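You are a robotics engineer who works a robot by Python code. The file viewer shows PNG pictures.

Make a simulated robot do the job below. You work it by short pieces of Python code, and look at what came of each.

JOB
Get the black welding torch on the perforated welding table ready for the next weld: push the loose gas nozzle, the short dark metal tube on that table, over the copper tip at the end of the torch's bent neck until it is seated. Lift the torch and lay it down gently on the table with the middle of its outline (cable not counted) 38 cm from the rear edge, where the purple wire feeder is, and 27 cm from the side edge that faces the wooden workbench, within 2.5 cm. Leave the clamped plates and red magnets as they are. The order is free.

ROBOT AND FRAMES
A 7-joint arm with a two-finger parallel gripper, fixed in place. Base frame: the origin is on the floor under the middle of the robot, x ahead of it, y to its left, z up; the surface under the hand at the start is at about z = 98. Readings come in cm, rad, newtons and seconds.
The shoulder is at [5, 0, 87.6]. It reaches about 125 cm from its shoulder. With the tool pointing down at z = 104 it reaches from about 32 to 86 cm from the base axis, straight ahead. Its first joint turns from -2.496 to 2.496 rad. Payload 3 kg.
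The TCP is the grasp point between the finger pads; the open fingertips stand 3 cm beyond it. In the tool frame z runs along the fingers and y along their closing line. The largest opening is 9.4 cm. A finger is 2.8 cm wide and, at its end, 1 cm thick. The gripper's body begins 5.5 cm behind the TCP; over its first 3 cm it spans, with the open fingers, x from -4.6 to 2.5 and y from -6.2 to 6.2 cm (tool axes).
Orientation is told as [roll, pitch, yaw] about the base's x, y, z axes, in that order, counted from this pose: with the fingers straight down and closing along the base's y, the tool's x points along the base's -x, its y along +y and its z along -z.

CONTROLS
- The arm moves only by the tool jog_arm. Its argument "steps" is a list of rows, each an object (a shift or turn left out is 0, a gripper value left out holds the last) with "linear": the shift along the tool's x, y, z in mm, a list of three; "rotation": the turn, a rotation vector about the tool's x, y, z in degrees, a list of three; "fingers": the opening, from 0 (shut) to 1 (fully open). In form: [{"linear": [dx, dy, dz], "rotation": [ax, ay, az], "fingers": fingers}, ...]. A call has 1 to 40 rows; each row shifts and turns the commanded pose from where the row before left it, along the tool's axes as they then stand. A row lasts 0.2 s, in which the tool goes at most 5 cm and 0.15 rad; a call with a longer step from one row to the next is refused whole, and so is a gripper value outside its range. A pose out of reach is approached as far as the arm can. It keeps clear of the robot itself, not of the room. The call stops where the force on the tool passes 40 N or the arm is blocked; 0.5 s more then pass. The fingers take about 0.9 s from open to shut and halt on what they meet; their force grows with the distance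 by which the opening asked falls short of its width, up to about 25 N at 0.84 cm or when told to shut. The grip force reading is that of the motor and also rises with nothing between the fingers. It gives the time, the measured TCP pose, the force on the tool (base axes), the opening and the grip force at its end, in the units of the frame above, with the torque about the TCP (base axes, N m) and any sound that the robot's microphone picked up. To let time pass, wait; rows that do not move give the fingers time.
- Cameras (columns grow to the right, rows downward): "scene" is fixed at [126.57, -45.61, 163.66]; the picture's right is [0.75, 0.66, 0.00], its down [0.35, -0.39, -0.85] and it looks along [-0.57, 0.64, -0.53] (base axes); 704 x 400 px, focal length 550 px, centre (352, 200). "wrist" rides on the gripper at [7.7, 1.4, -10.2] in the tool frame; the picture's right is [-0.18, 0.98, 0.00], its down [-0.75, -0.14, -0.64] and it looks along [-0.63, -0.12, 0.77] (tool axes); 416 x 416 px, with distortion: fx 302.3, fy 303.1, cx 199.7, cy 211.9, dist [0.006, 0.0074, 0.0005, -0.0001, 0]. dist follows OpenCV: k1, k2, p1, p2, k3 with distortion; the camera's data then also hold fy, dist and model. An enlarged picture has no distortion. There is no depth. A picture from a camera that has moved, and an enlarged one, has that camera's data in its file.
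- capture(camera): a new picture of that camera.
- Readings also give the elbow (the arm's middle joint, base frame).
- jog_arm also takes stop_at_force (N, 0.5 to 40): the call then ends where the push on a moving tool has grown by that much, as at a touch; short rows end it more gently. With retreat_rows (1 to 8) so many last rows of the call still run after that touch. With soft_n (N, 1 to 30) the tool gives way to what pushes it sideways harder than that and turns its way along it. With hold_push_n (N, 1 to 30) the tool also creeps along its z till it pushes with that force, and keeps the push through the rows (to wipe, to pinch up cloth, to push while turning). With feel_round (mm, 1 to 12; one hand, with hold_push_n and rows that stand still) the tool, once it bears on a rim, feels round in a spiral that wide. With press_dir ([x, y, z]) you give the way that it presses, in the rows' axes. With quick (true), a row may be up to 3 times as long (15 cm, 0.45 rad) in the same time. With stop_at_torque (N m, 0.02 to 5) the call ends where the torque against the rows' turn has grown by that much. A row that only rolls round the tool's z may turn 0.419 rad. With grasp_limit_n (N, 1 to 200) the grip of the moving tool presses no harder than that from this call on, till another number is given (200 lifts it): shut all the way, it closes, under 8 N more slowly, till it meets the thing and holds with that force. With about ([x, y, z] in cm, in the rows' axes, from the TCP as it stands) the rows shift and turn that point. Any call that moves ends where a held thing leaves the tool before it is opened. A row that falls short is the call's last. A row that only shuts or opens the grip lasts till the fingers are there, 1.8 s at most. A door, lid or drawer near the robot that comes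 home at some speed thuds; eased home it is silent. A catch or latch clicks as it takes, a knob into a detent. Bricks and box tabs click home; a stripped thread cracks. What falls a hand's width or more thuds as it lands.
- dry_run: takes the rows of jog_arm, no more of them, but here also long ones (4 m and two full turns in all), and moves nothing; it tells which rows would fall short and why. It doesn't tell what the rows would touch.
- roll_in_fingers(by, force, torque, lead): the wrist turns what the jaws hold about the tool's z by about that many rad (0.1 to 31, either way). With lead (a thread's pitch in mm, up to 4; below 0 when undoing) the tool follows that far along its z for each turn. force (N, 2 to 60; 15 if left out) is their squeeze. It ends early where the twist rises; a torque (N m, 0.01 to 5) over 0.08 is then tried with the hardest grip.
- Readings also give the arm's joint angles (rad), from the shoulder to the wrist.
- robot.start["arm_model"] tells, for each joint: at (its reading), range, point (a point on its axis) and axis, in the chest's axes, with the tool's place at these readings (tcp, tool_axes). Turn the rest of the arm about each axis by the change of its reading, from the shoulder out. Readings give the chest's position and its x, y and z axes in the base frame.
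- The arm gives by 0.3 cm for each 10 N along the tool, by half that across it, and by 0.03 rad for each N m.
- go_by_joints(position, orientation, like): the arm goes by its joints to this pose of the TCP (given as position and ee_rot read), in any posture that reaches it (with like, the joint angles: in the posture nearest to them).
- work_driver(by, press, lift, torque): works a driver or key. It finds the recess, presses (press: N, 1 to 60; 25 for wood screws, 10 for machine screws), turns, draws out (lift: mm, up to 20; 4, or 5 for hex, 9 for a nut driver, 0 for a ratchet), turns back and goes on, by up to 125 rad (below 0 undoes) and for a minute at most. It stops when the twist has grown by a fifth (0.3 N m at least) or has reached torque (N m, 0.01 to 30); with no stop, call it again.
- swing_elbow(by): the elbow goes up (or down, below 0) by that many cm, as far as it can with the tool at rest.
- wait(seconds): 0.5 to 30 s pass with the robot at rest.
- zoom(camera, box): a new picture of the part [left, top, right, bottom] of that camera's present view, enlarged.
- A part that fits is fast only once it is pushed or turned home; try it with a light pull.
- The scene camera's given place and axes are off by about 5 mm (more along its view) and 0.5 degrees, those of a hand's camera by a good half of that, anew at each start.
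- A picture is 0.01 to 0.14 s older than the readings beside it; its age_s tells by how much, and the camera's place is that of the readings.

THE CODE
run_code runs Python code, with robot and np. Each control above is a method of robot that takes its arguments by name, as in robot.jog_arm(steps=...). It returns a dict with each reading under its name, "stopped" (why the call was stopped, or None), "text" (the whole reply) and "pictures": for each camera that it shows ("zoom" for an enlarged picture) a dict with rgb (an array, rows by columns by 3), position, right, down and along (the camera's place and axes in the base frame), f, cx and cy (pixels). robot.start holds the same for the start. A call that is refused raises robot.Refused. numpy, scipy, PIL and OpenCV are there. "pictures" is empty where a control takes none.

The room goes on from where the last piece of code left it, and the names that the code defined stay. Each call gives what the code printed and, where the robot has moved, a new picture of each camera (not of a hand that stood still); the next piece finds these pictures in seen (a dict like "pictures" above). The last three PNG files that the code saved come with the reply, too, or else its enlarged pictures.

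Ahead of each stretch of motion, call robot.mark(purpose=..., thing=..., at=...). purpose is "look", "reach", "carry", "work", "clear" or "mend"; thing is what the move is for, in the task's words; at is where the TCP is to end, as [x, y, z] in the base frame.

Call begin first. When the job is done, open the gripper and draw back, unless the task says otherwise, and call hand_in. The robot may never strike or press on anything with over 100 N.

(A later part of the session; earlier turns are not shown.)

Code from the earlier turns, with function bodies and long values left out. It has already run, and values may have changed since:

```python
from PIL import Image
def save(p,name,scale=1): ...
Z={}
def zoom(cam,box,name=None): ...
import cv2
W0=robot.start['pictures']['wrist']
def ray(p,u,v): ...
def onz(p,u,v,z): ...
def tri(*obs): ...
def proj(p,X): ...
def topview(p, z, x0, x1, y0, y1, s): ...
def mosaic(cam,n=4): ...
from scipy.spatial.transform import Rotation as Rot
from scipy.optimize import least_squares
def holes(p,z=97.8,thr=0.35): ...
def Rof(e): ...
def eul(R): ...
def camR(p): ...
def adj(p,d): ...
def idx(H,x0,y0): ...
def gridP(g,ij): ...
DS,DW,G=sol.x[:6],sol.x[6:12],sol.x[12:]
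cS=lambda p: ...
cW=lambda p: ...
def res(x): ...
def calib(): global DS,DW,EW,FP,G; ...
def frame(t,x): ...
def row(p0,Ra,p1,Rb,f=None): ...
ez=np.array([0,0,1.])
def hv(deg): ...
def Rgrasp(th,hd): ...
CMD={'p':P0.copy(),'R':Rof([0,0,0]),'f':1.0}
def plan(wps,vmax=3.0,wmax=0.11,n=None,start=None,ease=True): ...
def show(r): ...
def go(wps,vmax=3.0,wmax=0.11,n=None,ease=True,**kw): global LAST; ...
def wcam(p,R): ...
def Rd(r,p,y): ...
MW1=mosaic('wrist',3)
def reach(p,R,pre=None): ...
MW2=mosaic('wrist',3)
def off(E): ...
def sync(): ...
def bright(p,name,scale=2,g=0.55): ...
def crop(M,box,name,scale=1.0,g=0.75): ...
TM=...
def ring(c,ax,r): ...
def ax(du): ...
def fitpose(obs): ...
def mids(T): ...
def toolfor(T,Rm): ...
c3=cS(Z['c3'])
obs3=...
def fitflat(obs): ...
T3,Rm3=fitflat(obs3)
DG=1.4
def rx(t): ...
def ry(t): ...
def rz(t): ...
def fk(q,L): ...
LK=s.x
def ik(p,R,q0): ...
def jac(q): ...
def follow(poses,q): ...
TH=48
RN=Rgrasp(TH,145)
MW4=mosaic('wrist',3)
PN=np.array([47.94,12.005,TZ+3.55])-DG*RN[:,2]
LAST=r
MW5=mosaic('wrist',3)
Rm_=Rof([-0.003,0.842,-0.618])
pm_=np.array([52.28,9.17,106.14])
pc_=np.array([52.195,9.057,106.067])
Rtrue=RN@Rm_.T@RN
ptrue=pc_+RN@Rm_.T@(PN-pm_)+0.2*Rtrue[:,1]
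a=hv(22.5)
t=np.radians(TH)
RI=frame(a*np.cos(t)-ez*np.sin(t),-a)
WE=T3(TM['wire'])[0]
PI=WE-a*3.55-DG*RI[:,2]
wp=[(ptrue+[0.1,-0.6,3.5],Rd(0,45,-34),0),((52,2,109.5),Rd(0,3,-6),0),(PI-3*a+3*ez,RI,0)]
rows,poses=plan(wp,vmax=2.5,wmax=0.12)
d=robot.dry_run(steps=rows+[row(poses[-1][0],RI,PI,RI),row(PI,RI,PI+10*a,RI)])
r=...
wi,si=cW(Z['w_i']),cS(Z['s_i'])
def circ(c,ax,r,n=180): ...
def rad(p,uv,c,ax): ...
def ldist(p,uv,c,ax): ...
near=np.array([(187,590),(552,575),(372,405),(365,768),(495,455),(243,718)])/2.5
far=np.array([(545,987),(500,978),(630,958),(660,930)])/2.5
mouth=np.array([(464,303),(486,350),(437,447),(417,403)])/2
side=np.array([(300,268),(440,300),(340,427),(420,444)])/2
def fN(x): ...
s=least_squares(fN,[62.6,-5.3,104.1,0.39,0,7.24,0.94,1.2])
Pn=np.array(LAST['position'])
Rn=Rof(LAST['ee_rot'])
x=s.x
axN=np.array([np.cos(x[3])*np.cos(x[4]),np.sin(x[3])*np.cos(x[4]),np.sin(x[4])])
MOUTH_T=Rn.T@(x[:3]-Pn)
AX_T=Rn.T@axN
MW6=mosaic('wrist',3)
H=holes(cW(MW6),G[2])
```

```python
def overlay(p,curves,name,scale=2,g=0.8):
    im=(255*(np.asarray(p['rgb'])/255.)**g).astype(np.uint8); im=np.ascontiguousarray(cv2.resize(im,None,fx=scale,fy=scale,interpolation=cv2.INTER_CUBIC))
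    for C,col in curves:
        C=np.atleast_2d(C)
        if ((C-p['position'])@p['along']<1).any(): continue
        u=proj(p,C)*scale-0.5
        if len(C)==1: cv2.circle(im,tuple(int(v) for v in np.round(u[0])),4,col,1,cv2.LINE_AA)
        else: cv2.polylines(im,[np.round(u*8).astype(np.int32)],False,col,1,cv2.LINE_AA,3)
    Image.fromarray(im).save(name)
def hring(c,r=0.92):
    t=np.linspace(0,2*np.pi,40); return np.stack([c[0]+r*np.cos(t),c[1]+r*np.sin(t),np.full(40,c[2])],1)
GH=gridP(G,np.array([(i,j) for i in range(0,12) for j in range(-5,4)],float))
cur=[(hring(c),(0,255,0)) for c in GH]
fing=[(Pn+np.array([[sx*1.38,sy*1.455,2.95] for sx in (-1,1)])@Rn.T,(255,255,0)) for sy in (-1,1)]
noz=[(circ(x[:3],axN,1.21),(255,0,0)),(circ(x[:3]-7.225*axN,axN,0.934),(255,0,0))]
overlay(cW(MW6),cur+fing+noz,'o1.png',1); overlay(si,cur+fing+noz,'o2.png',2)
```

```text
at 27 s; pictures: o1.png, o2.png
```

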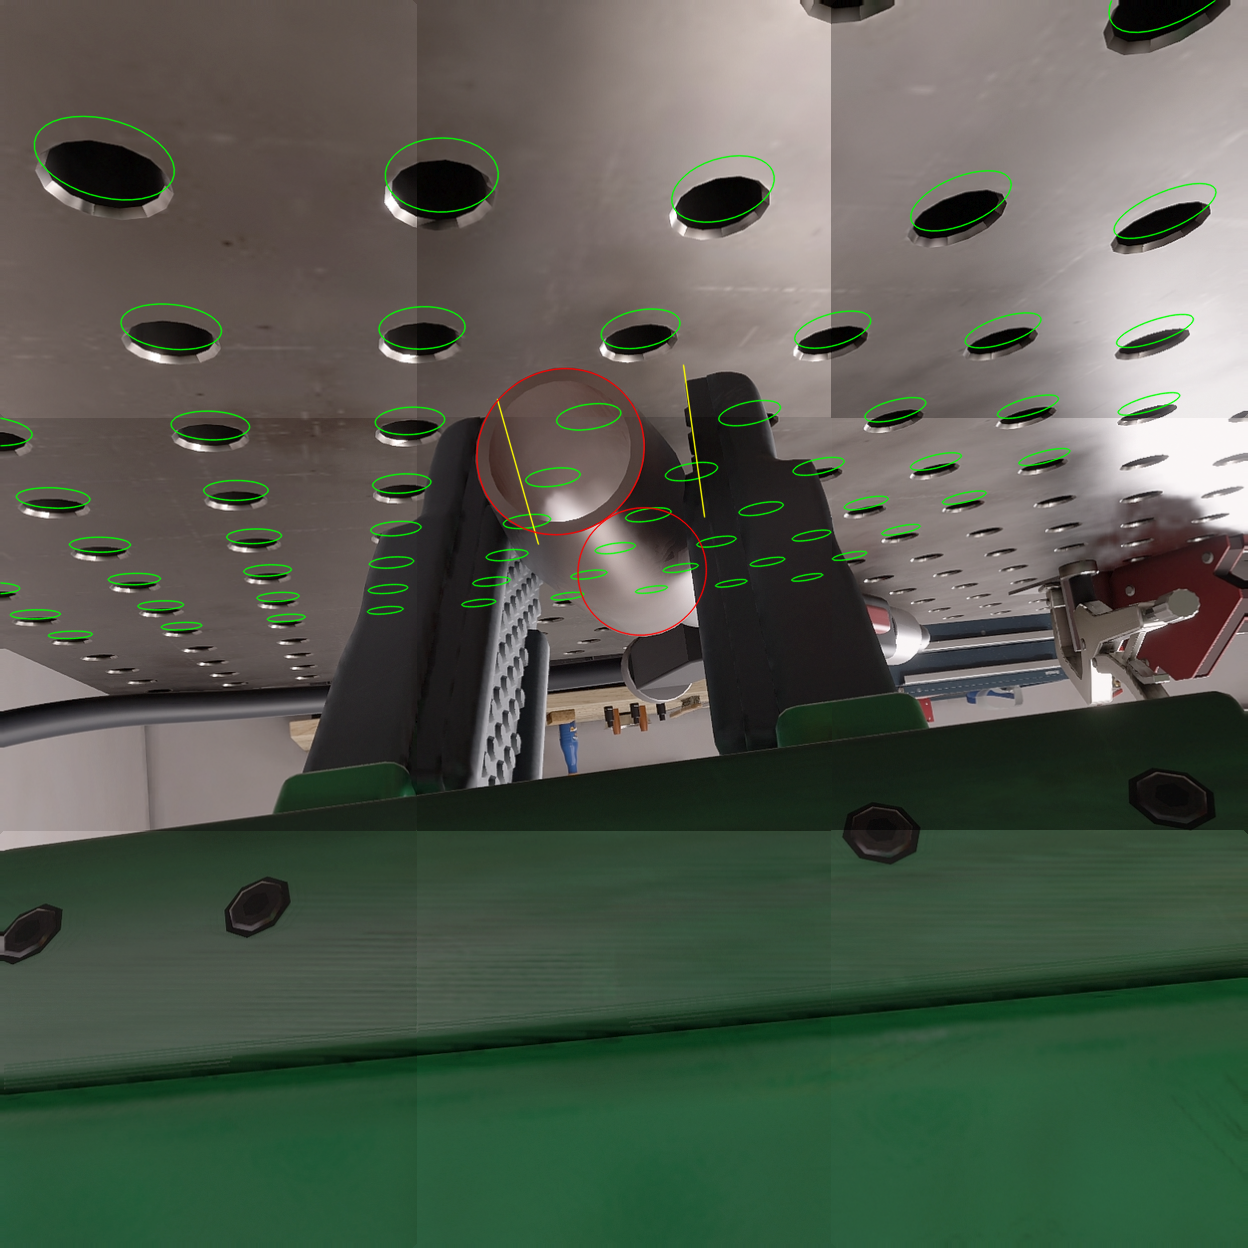

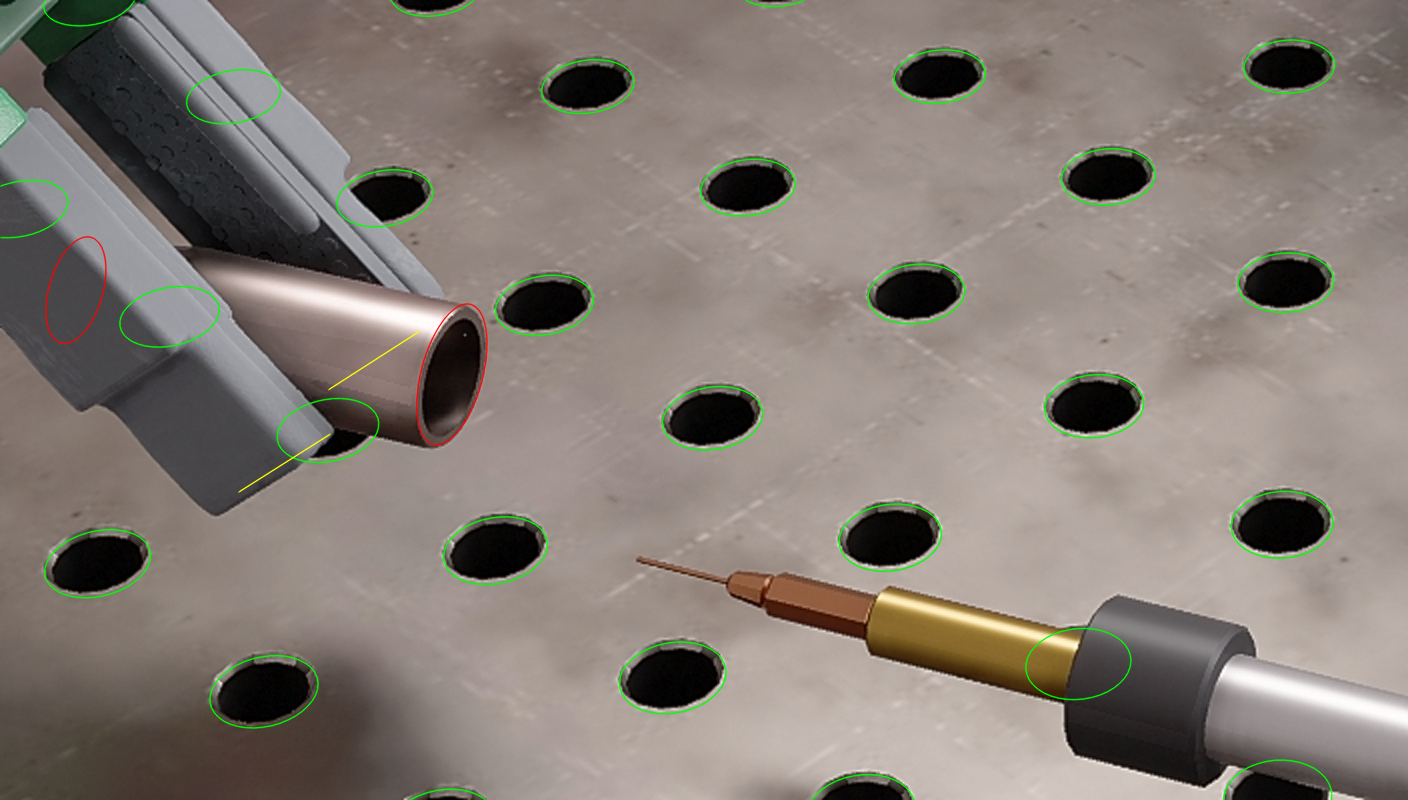

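```python
w6=cW(MW6)
pred=[(104,158),(442,175),(723,189),(961,201),(1165,211),(171,327),(422,328),(640,329),(832,329),(1003,330),(1155,330),(210,429),(410,421),(53,501),(236,493),(402,484),(100,546),(254,537),(895,408)]
act=[(105,178),(440,193),(720,206),(958,217),(1162,226),(171,340),(420,341),(639,341),(831,341),(1001,341),(1153,341),(210,437),(409,430),(53,508),(236,500),(401,491),(99,552),(254,543),(894,417)]
GA=gridP(G,np.array([(i,j) for i in range(2,16) for j in range(-5,6)],float)); UA=proj(w6,GA)
HP=np.array([GA[np.argmin(np.linalg.norm(UA-u,axis=1))] for u in pred]); HP[:,2]+=0.02
s=least_squares(lambda e:np.r_[(proj(adj(w6,e),HP)-np.array(act)).ravel(),e/[.2,.2,.2,.004,.004,.004]],np.zeros(6)); E6=s.x
print(E6,np.std(s.fun),adj(w6,E6)['position']-w6['position'])
for p_,r_ in [(W0,robot.start),(Z['w_i'],LAST),(LAST['pictures'].get('wrist',Z['w_i']),LAST)]:
    print('cam in tool',Rof(r_['ee_rot']).T@(np.array(p_['position'])-r_['position']))
print('MW1',Rof([0.002,-0.298,0.16]).T@(MW1['position']-[58.53,13.47,126.39]),'MW2',Rof([0.001,-0.611,0.197]).T@(MW2['position']-[76.83,9.9,107.94]),'MW4',Rm_.T@(MW4['position']-pm_))
wi=adj(cW(Z['w_i']),E6)
s=least_squares(fN,[62.6,-5.3,104.1,0.39,0,7.24,0.94,1.2]); print(s.x,np.degrees(s.x[3:5]),np.round(s.fun,1))
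x2=s.x
```

```text
[ 0.049 -0.246 -0.019 -0.    -0.    -0.   ] 0.5610931380571512 [-0.074  0.063 -0.232]
cam in tool [  7.82    1.71  -10.176]
cam in tool [  7.539   1.664 -10.175]
cam in tool [  7.539   1.664 -10.175]
MW1 [  7.755   1.668 -10.172] MW2 [  7.584   1.698 -10.145] MW4 [  7.879   1.649 -10.159]
[ 62.39   -5.174 104.083   0.435  -0.012   7.243   0.926   1.209] [24.899 -0.688] [ 0.8  0.8  0.9  0.7 -2.  -1.9  0.3  0.  -0.8 -0.5  1.5  0.2 -0.1 -0.4  1.1  0.4  0.3 -0.1  0.1 -0.9  0.4]
at 27 s; pictures: none, as the robot has not moved
```

```python
def axis_of(x): return np.array([np.cos(x[3])*np.cos(x[4]),np.sin(x[3])*np.cos(x[4]),np.sin(x[4])])
a=hv(22.45); WE=np.array([65.523,-4.058,101.14])
MOUTH_T=Rn.T@(x2[:3]-Pn); AX_T=Rn.T@axis_of(x2); print(MOUTH_T,AX_T)
v=RI@AX_T; RI2=Rot.from_rotvec(np.cross(v,a)).as_matrix()@RI
tcp_for=lambda d: WE+d*a-RI2@MOUTH_T
print(tcp_for(1.0),np.degrees(eul(RI2)))
robot.mark(purpose='carry',thing='gas nozzle',at=[float(v) for v in tcp_for(1.0)])
r=go([(tcp_for(-0.9)+0.3*ez,RI2,0),(tcp_for(1.0),RI2,0)],vmax=1.1)
zoom('scene',[215,265,315,321],'s_i'); si=cS(Z['s_i'])
Pn=np.array(LAST['position']);Rn=Rof(LAST['ee_rot'])
m=Pn+Rn@MOUTH_T; print('mouth by reading',(m-WE)@a,(m-WE)@hv(112.45),(m-WE)[2])
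overlay(si,[(circ(WE+((m-WE)@a)*a,a,1.21),(0,255,0))],'s_i.png',2)
MW7=mosaic('wrist',3); w7=adj(cW(MW7),E6)
overlay(w7,[(hring(c),(0,255,0)) for c in GH],'o1.png',1)
```

```text
[-2.544  0.292  3.66 ] [-0.735  0.038  0.678]
[ 62.466  -5.457 102.105] [  0.017 -42.689  20.25 ]
9 rows; aim [ 62.466  -5.457 102.105] [ 0.    -0.745  0.353]
time: 29.4
position: [62.58, -5.58, 102.11]
ee_rot: [0.002, -0.743, 0.358]
contact_force: [-0.3, -1.2, -1.6]
wrist_torque: [0.0, 0.01, 0.01]
opening: 2.73
gripper_force: 24.9
joint angles: [0.202, 0.065, 0.332, 0.572, -0.955, 0.038, 0.033]
elbow: [28.6, -18.74, 137.56]
joints allow a turn about the tool's z of: [5.061, -3.316]
chest position: [0.06, -0.07, 96.37]
chest axes: [[1.0, -0.0004, -0.0001], [0.0004, 1.0, 0.0], [0.0001, 0.0, 1.0]]
s_i {'position': array([126.57, -45.61, 163.66]), 'right': array([0.748, 0.664, 0.   ]), 'down': array([ 0.349, -0.393, -0.851]), 'along': array([-0.565,  0.636, -0.525]), 'f': 3868.4, 'cx': 964.5, 'cy': -454.7, 'age_s': 0.113, 'rgb': (400, 704, 3)}
mouth by reading 1.0554839524144082 -0.13120247367912516 -0.0038746986453190857
at 29 s; pictures: scene, wrist, s_i.png, o1.png
```

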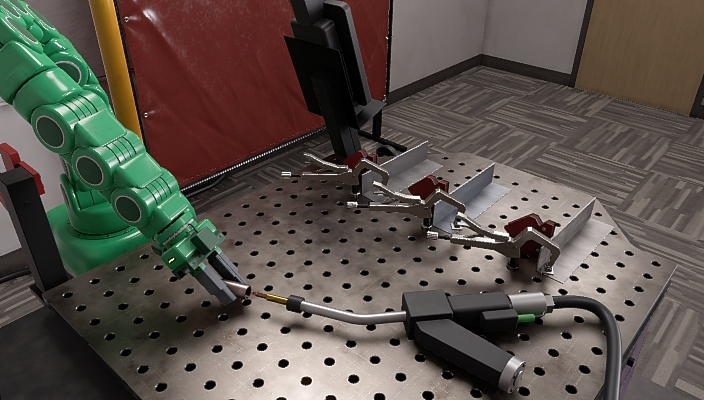

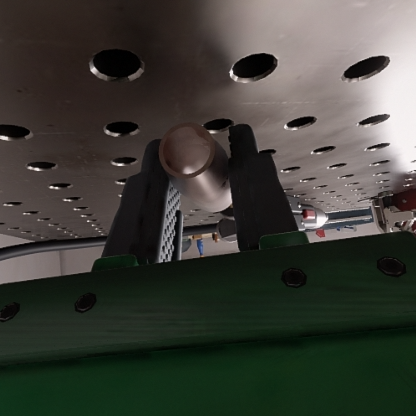

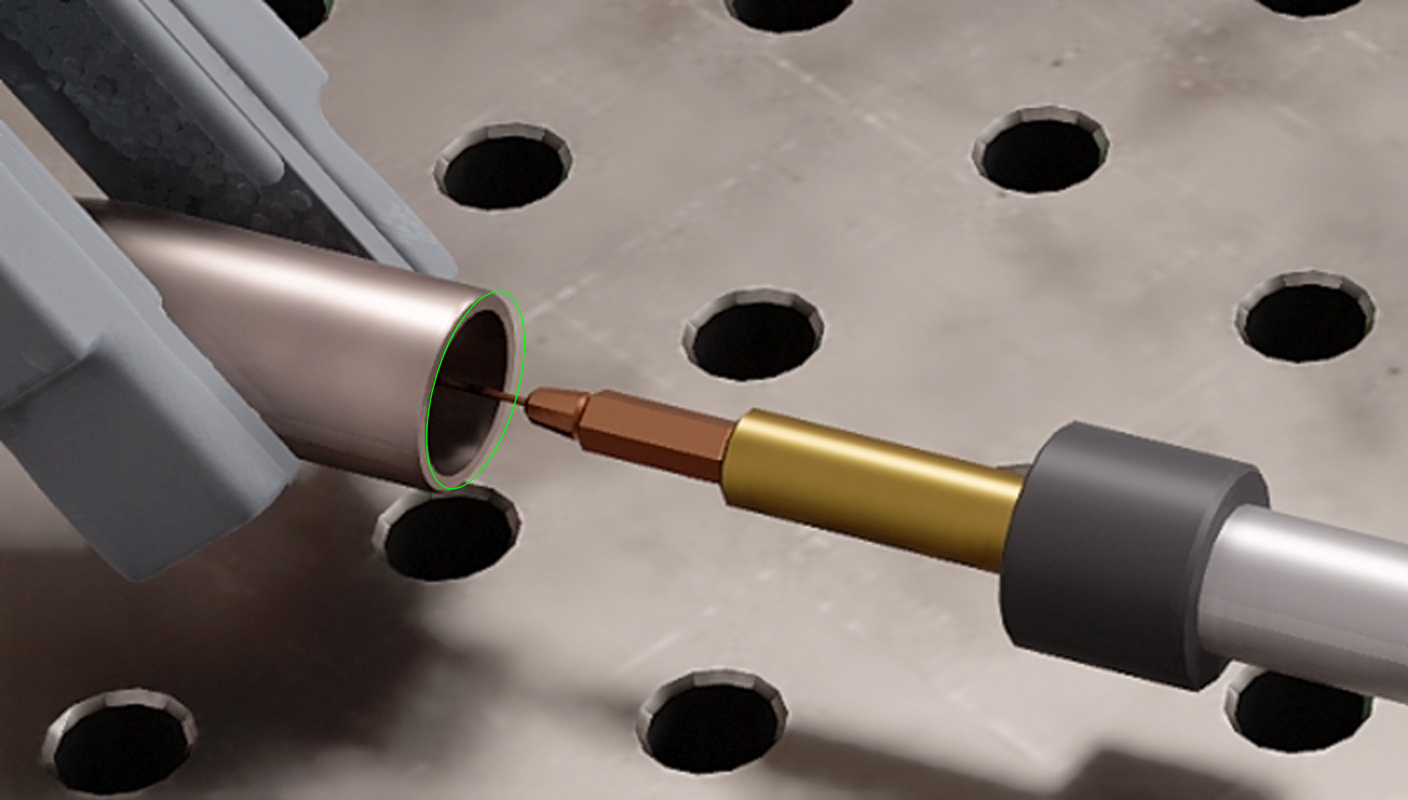

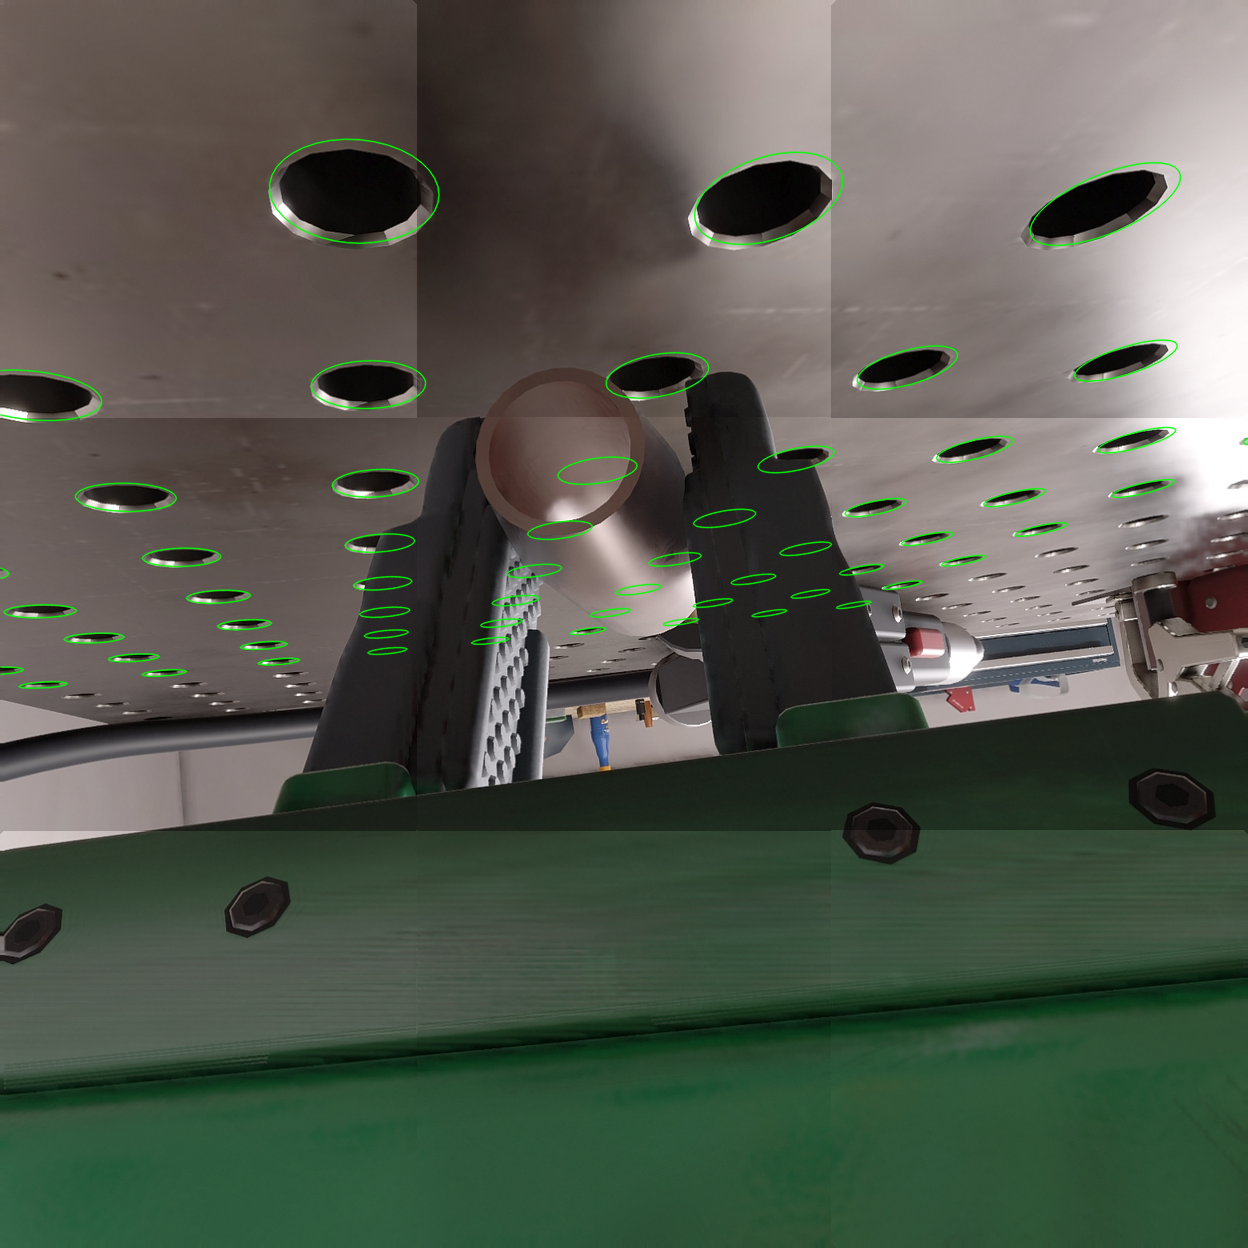

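```python
CF=onz(si,1046/2,534/2,101.14); DC=(CF-WE)@a; print('collar face',DC,(CF-WE)@hv(112.45))
robot.mark(purpose='work',thing='gas nozzle',at=[float(v) for v in tcp_for(DC)])
lat=0.04*hv(112.45)
ds=[1.3,1.8,2.3,2.8,3.3,3.8,4.3,4.8,5.3,5.8,6.3,6.7,7.05,7.35,7.6,7.8,8.0,8.2,8.35,8.5,DC]
ps=[CMD['p']]+[tcp_for(d)+lat for d in ds]
rows=[row(ps[i],RI2,ps[i+1],RI2) for i in range(len(ds))]
r=robot.jog_arm(steps=rows,stop_at_force=6); LAST=r; show(r)
if r['stopped']: sync()
else: CMD['p']=ps[-1]
def state():
    Pn=np.array(LAST['position']);Rn=Rof(LAST['ee_rot']); m=Pn+Rn@MOUTH_T; F=np.array(LAST.get('mean force',LAST['contact_force']))
    print('mouth by reading',(m-WE)@a,(m-WE)@hv(112.45),(m-WE)[2],'F along,lat,z',F@a,F@hv(112.45),F[2])
    zoom('scene',[215,265,315,321],'s_j'); overlay(cS(Z['s_j']),[(circ(CF,a,1.4),(0,255,0))],'s_j.png',2)
state()
```

```text
collar face 8.628495339702221 -0.008201026786396835
time: 31.0
position: [63.8, -4.96, 102.09]
ee_rot: [0.002, -0.743, 0.358]
contact_force: [0.4, 0.0, -0.3]
wrist_torque: [0.02, 0.01, -0.01]
opening: 2.73
gripper_force: 24.3
joint angles: [0.171, 0.072, 0.328, 0.564, -0.944, 0.038, 0.04]
elbow: [30.2, -18.03, 137.32]
joints allow a turn about the tool's z of: [4.887, -3.316]
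chest position: [0.06, -0.07, 96.37]
chest axes: [[1.0, -0.0004, -0.0001], [0.0004, 1.0, 0.0], [0.0001, 0.0, 1.0]]
stopped in row 5: the force on the tool changed by as much as was asked; the commanded pose now lies on the row's line, as far along as the tool got
mouth by reading 2.4197877479399104 -0.024080330708094642 -0.023874698645315107 F along,lat,z 0.36968525399042135 -0.15275081990626987 -0.3
s_j {'position': array([126.57, -45.61, 163.66]), 'right': array([0.748, 0.664, 0.   ]), 'down': array([ 0.349, -0.393, -0.851]), 'along': array([-0.565,  0.636, -0.525]), 'f': 3868.4, 'cx': 964.5, 'cy': -454.7, 'age_s': 0.134, 'rgb': (400, 704, 3)}
at 31 s; pictures: scene, wrist, s_j.png
```

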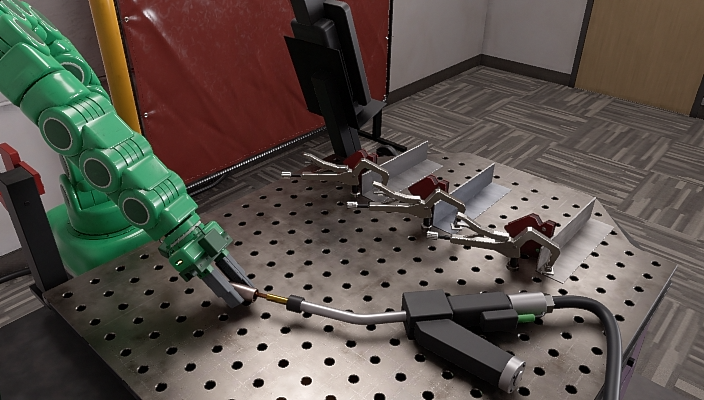

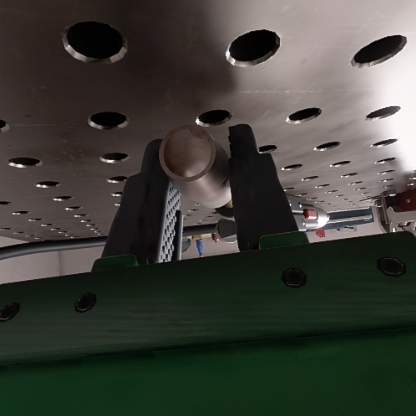

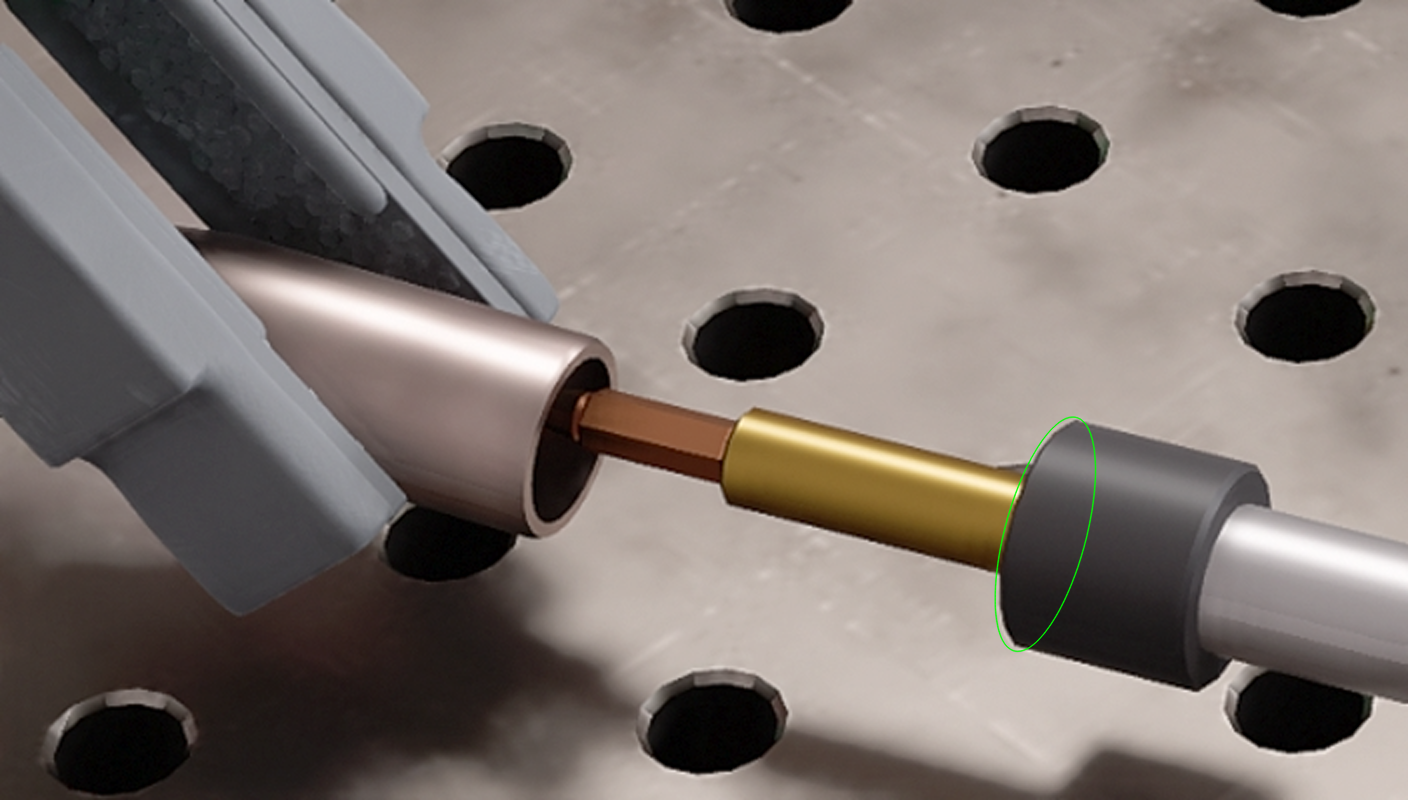

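```python
MW8=mosaic('wrist',3); w8=adj(cW(MW8),E6)
overlay(w8,[(hring(c),(0,255,0)) for c in GH],'o1.png',1)
zoom('wrist',[145,110,275,240],'w_j'); wj=adj(cW(Z['w_j']),E6)
overlay(wj,[],'w_j.png',2.5,0.6)
zoom('wrist',[190,180,260,250],'w_k'); wk=adj(cW(Z['w_k']),E6)
overlay(wk,[(circ(CF,a,1.4),(0,255,0)),(circ(CF,a,0.6),(255,255,0)),(circ(WE+4.6*a,a,0.6),(255,0,0))],'w_k.png',2.5,0.55)
```

```text
w_j {'position': array([ 51.58,  -7.85, 104.38]), 'right': array([-0.217,  0.968,  0.126]), 'down': array([ 0.163, -0.091,  0.982]), 'along': array([ 0.962,  0.234, -0.138]), 'f': 967.7, 'cx': 174.9, 'cy': 325.7, 'age_s': 0.119, 'rgb': (416, 416, 3)}
w_k {'position': array([ 51.58,  -7.85, 104.38]), 'right': array([-0.217,  0.968,  0.126]), 'down': array([ 0.163, -0.091,  0.982]), 'along': array([ 0.962,  0.234, -0.138]), 'f': 1798.1, 'cx': 57.4, 'cy': 189.6, 'age_s': 0.119, 'rgb': (416, 416, 3)}
at 31 s; pictures: o1.png, w_j.png, w_k.png
```

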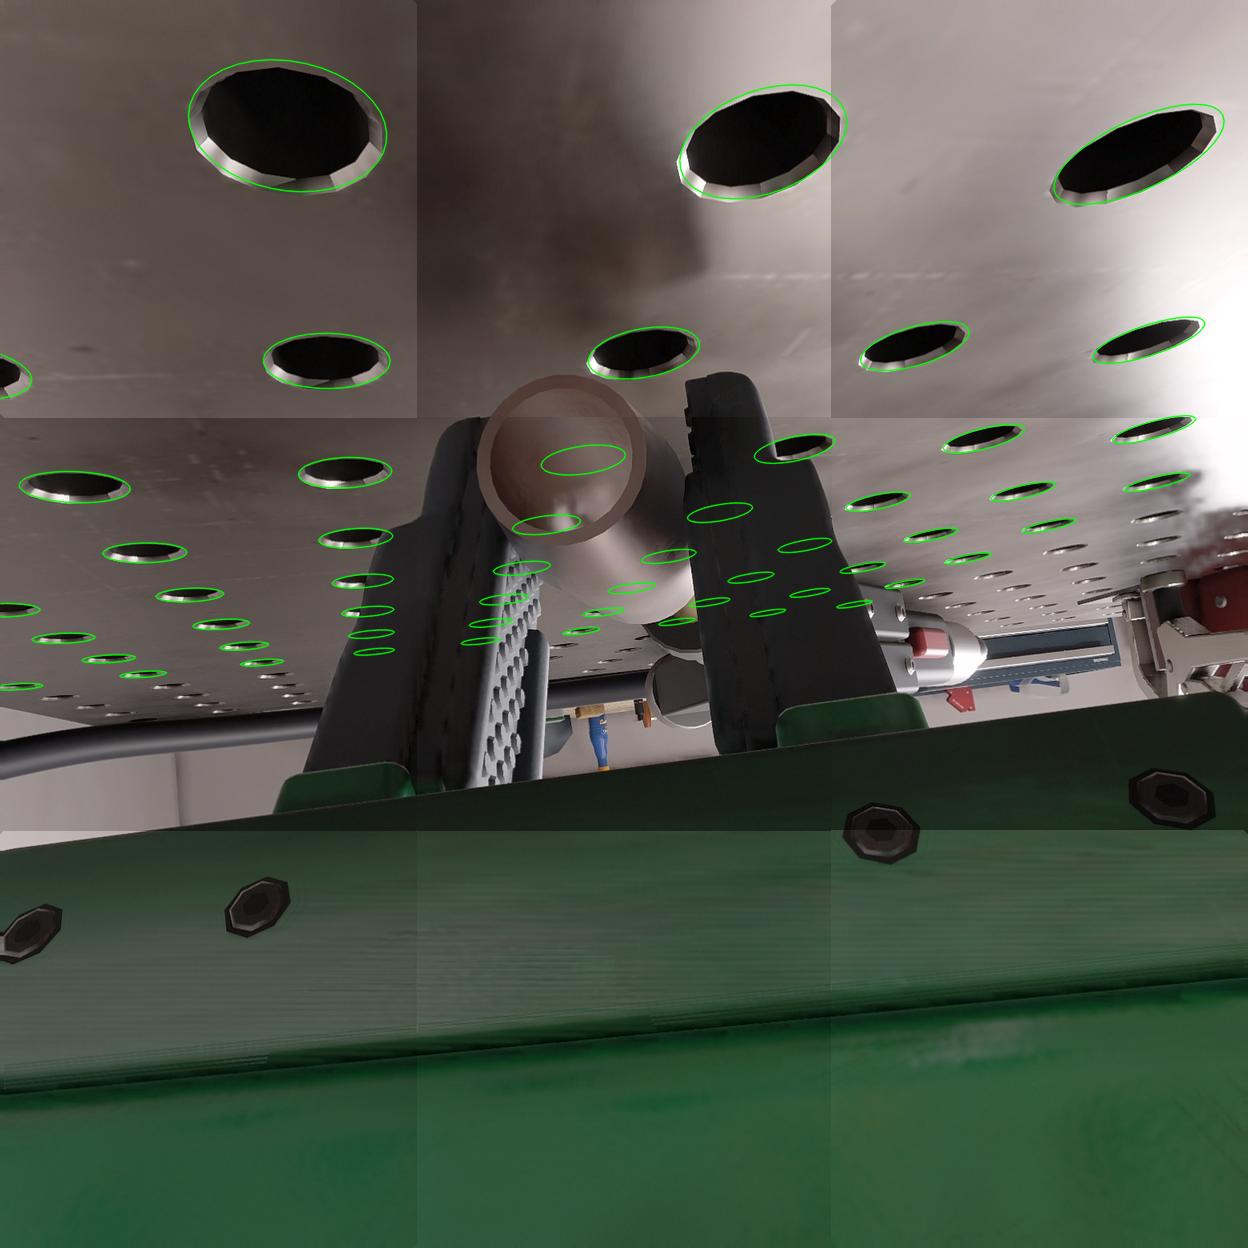

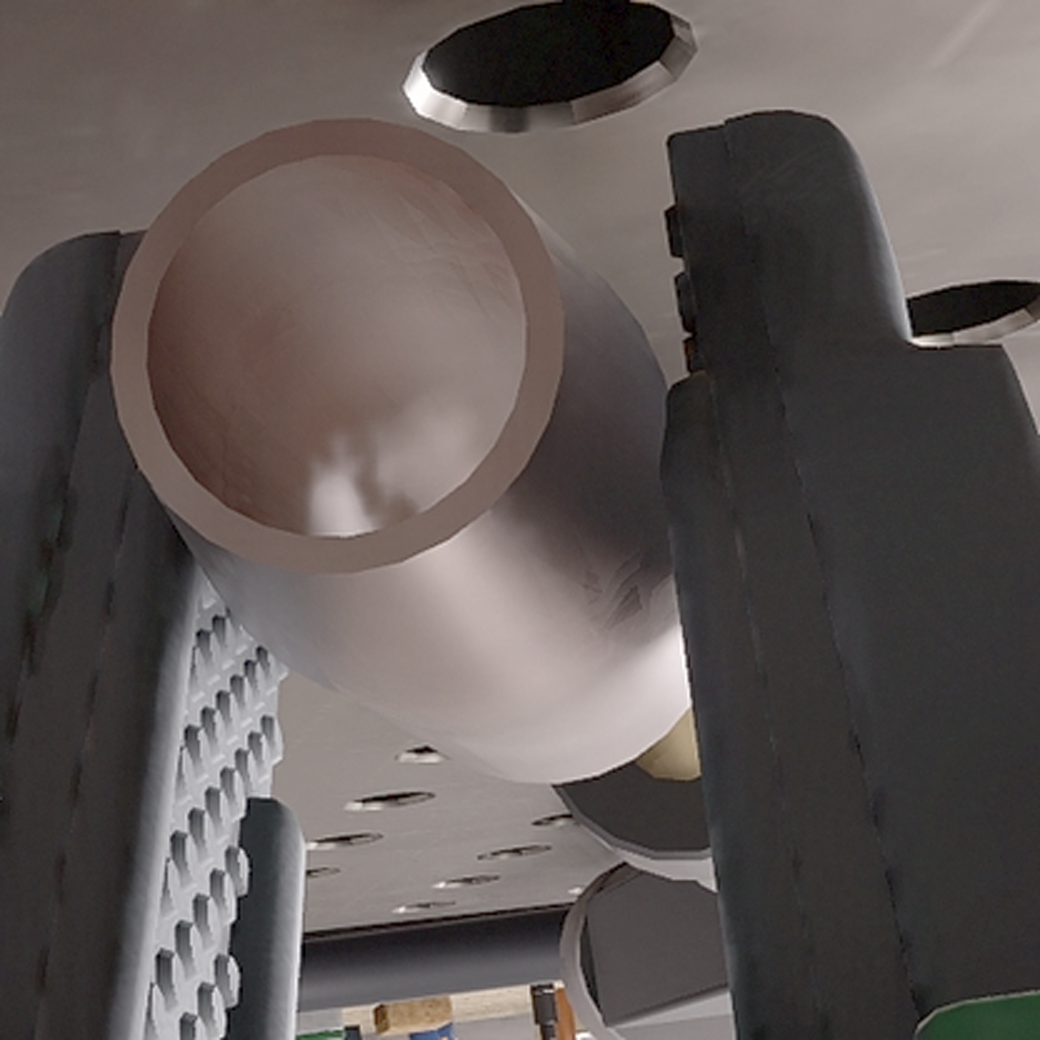

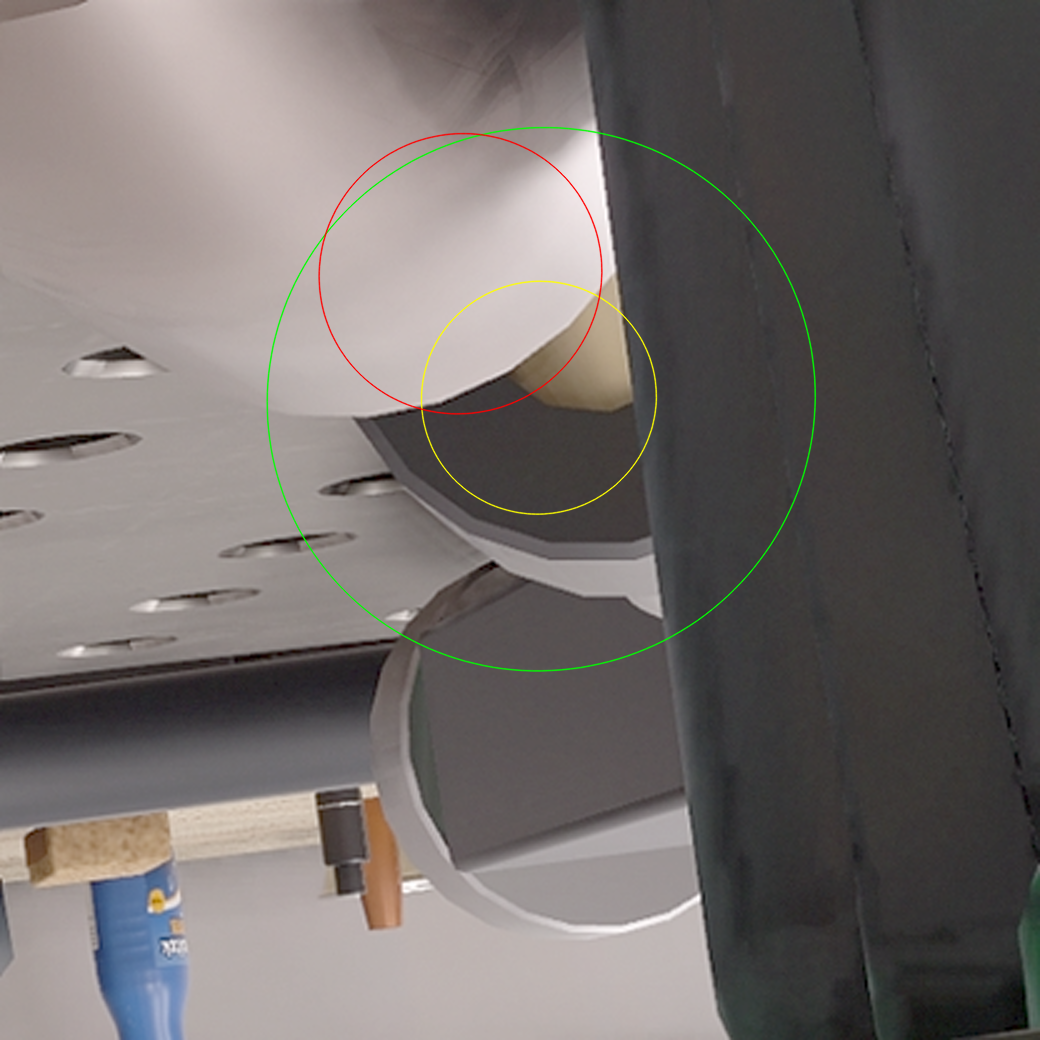

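```python
w8=cW(MW8)
act=[(286,128),(760,145),(1136,158),(326,362),(642,354),(913,349),(1148,343),(75,488),(345,474),(982,438),(1153,429),(145,553),(877,502),(1017,493),(1156,483),(190,595)]
UA=proj(adj(w8,E6),GA); HP=np.array([GA[np.argmin(np.linalg.norm(UA-u,axis=1))] for u in act]); HP[:,2]+=0.02
s=least_squares(lambda e:np.r_[(proj(adj(w8,e),HP)-np.array(act)).ravel(),e/[.2,.2,.2,.004,.004,.004]],E6); E8=s.x; print(E8,np.std(s.fun))
wk=adj(cW(Z['w_k']),E8); wi=adj(cW(Z['w_j']),E8); si=cS(Z['s_j'])
CF,e=tri((si,1048/2,534/2),(wk,599/2.5,292/2.5)); print('collar',CF,e)
print('B',tri((c3,1056,490),(wk,456/2.5,866/2.5)))
near=np.array([(111,350),(565,320),(345,118),(330,575),(497,176),(176,512)])/2.5
far=np.array([(555,783),(510,776),(637,757),(690,708)])/2.5
mouth=np.array([(589,335),(617,378),(545,538),(524,482)])/2
side=np.array([(300,259),(555,324),(408,498),(525,533)])/2
s=least_squares(fN,[67.8,-3.1,100.9,0.39,-0.05,7.24,0.94,1.2]); x3=s.x; print(s.x,np.degrees(s.x[3:5]),np.round(s.fun,1))
for z in (CF[2],):
    pts=np.array([onz(cS(Z['s_i']),526/2,403/2,z),onz(si,737/2,457/2,z),CF,onz(si,1232/2,576/2,z)]); print(pts,np.degrees(np.arctan2(*(pts[-1]-pts[0])[1::-1])))
TM['collar']=np.array([48.25,-9.033,101.08])+8.68*hv(31.3)
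CMD['f']=1
T4,Rm4=fitpose([(cS(Z['c3']),)+o[1:] for o in obs3]+[(wk,'collar',(599/2.5,292/2.5),1),(wk,'B',(456/2.5,866/2.5),1)])
CMD['f']=0.0
print(Rm4@hv(31.3),mids(T4))
```

```text
[ 0.074 -0.208  0.01   0.001  0.    -0.001] 1.2553338231017597
collar [ 73.153  -0.451 100.705] [0.00673423571111524, 0.006734235711106871]
B (array([107.41 ,   8.807, 101.981]), [0.04148782895286152, 0.04148782895286819])
[ 67.719  -3.241 100.818   0.397  -0.051   7.216   0.934   1.205] [22.722 -2.894] [ 0.2  0.2 -0.2  0.1 -0.1 -0.4  0.5 -0.3 -0.4 -0.8  2.1  0.4  0.4 -0.3 -1.1  1.2  0.1  0.3 -0.5 -0.4  0.3]
[[ 66.716  -3.108 100.705]
 [ 69.362  -2.03  100.705]
 [ 73.153  -0.451 100.705]
 [ 75.301   0.521 100.705]] 22.917694663190684
shift [19.669  0.099 -0.174] rot deg [ 0.867 -0.028 -9.215] res [ 3.5  1.4  2.9  0.1 -2.1  1.2 -1.2  1.1 -0.9 -2.5 -3.3  0.7  1.6  0.9  0.4  0.2 -0.6  0.8  1.8  1.2]
{'cap': np.float64(-0.13), 'rear': np.float64(0.13), 'block': np.float64(-0.14), 'tip': np.float64(2.7), 'wire': np.float64(2.68)}
[0.927 0.376 0.007] [[87.25  13.347]
 [88.072 13.704]]
at 31 s; pictures: none, as the robot has not moved
```

```python
Pn=np.array(LAST['position']);Rn=Rof(LAST['ee_rot'])
CMD.update(p=ps[1]+a*((Pn-ps[1])@a),R=RI2,f=0.0); print(CMD['p'],Pn)
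MOUTH_T=Rn.T@(x3[:3]-Pn); AX_T=Rn.T@axis_of(x3)
a=hv(22.6)+0.004*ez; a/=np.linalg.norm(a); DC=8.68; WE=CF-DC*a
v=RI2@AX_T; RI3=Rot.from_rotvec(np.cross(v,a)).as_matrix()@RI2
tcp_for=lambda d: WE+d*a-RI3@MOUTH_T
d0=(x3[:3]-WE)@a; print(d0,tcp_for(d0),np.degrees(eul(RI3)))
Rh=Rot.from_rotvec(0.5*np.cross(v,a)).as_matrix()@RI2
pl=[(CMD['p'],RI2),((CMD['p']+tcp_for(d0))/2,Rh),(tcp_for(d0+0.1),RI3)]+[(tcp_for(d),RI3) for d in [3.0,3.4,3.8,4.2,4.6,5.0,5.45,5.9,6.35,6.75,7.1,7.4,7.7,7.95,8.15,8.35,8.52,DC]]
rows=[row(*pl[i],*pl[i+1]) for i in range(len(pl)-1)]
robot.mark(purpose='work',thing='gas nozzle',at=[float(v) for v in tcp_for(DC)])
r=robot.jog_arm(steps=rows,stop_at_force=6); LAST=r; show(r)
def after(r,pend):
    Pn=np.array(r['position'])
    CMD.update(p=(pend+a*((Pn-pend)@a)) if r['stopped'] else pend,R=RI3)
after(r,tcp_for(DC))
state()
```

```text
[ 63.766  -4.877 102.105] [ 63.8   -4.96 102.09]
2.5916613807439486 [ 63.551  -4.525 101.718] [  0.185 -45.693  20.342]
time: 34.1
position: [67.07, -3.04, 101.76]
ee_rot: [0.001, -0.792, 0.36]
contact_force: [1.2, 1.9, -0.9]
wrist_torque: [0.02, 0.06, 0.03]
opening: 2.72
gripper_force: 25.3
joint angles: [0.115, 0.091, 0.3, 0.552, -0.909, 0.007, 0.065]
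elbow: [32.88, -15.97, 136.73]
joints allow a turn about the tool's z of: [6.283, -3.491]
chest position: [0.06, -0.07, 96.37]
chest axes: [[1.0, -0.0004, -0.0001], [0.0004, 1.0, 0.0], [0.0001, 0.0, 1.0]]
stopped in row 13: the force on the tool changed by as much as was asked; the commanded pose now lies on the row's line, as far along as the tool got
mouth by reading 6.404925424151689 0.04834134699889411 0.027889057562745734 F along,lat,z 1.8343986984583167 1.2977524967356915 -0.9
s_j {'position': array([126.57, -45.61, 163.66]), 'right': array([0.748, 0.664, 0.   ]), 'down': array([ 0.349, -0.393, -0.851]), 'along': array([-0.565,  0.636, -0.525]), 'f': 3868.4, 'cx': 964.5, 'cy': -454.7, 'age_s': 0.118, 'rgb': (400, 704, 3)}
at 34 s; pictures: scene, wrist, s_j.png
```

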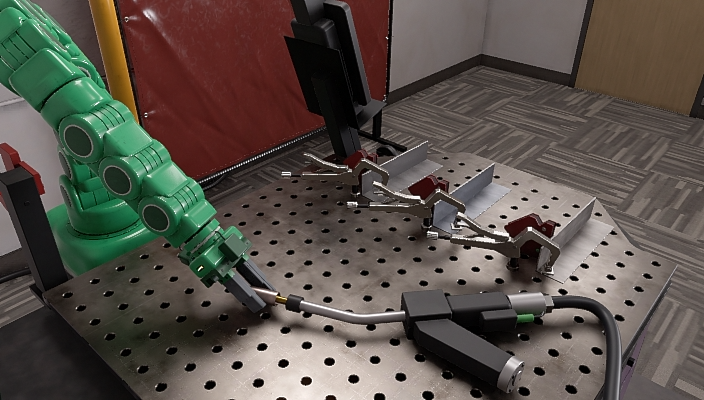

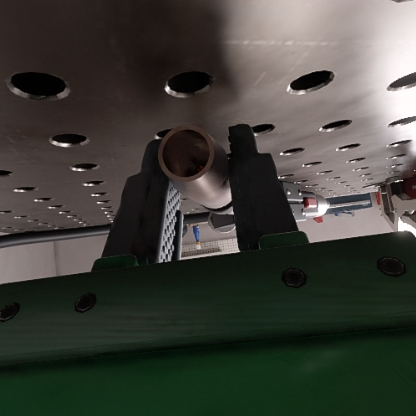

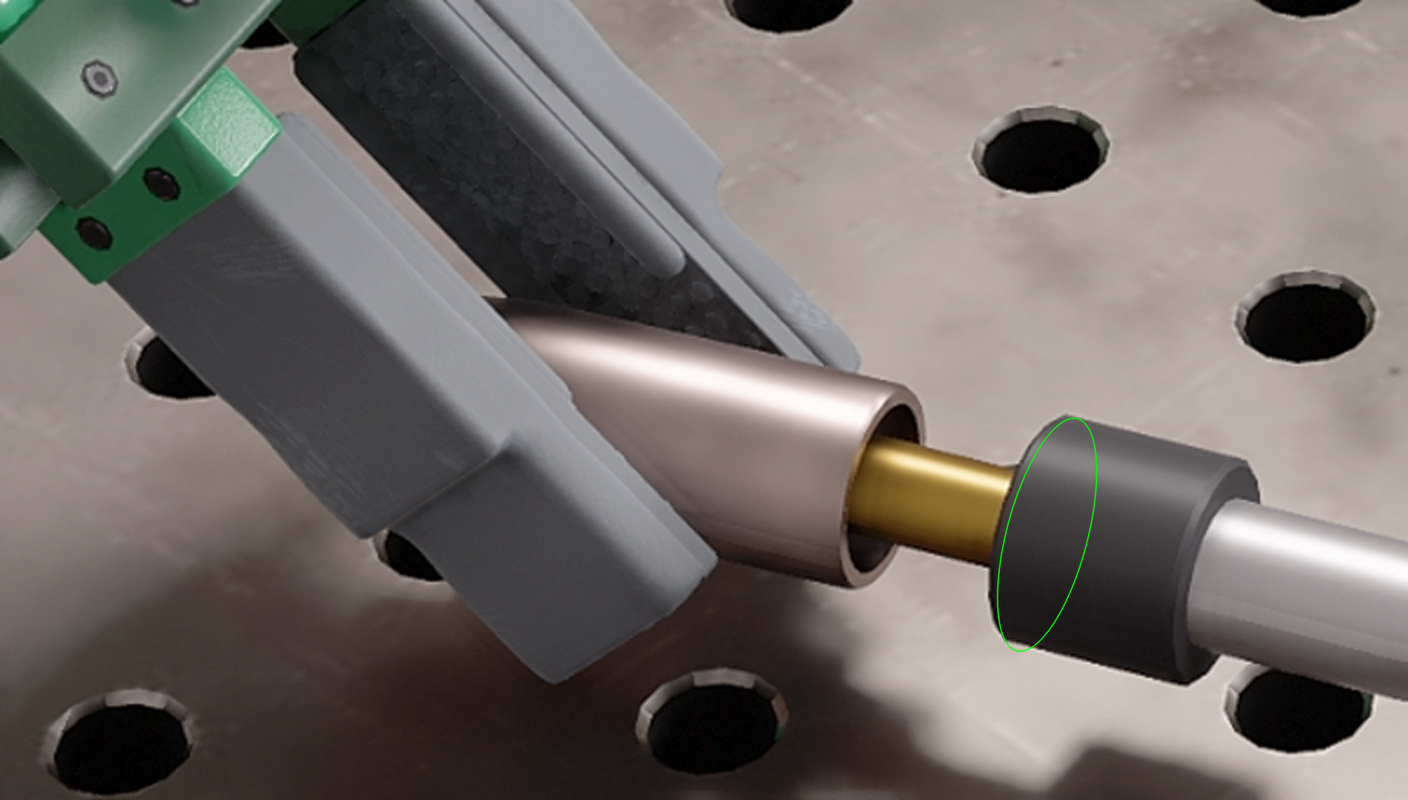

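```python
def push(dist,step,F):
    n=int(np.ceil(abs(dist)/step)); p0=CMD['p'].copy()
    rows=[row(p0,RI3,p0+a*dist/n,RI3)]*n
    global LAST
    r=robot.jog_arm(steps=rows,stop_at_force=F); LAST=r; show(r); after(r,p0+a*dist); return r
r=push(2.3,0.2,16)
state()
```

```text
time: 36.8
position: [69.04, -2.33, 101.78]
ee_rot: [0.005, -0.796, 0.354]
contact_force: [-6.7, -3.5, -0.3]
wrist_torque: [0.01, 0.05, -0.08]
opening: 2.72
gripper_force: 24.9
joint angles: [0.072, 0.099, 0.311, 0.536, -0.902, 0.016, 0.065]
elbow: [33.99, -15.7, 136.87]
joints allow a turn about the tool's z of: [5.061, -3.491]
chest position: [0.05, -0.07, 96.37]
chest axes: [[1.0, -0.0004, 0.0], [0.0004, 1.0, 0.0], [0.0, 0.0, 1.0]]
mouth by reading 8.501201436648879 -0.0586129454188706 0.06589211473142598 F along,lat,z -7.531681830752652 -0.6761697389861663 -0.3
s_j {'position': array([126.57, -45.61, 163.66]), 'right': array([0.748, 0.664, 0.   ]), 'down': array([ 0.349, -0.393, -0.851]), 'along': array([-0.565,  0.636, -0.525]), 'f': 3868.4, 'cx': 964.5, 'cy': -454.7, 'age_s': 0.125, 'rgb': (400, 704, 3)}
at 37 s; pictures: scene, wrist, s_j.png
```

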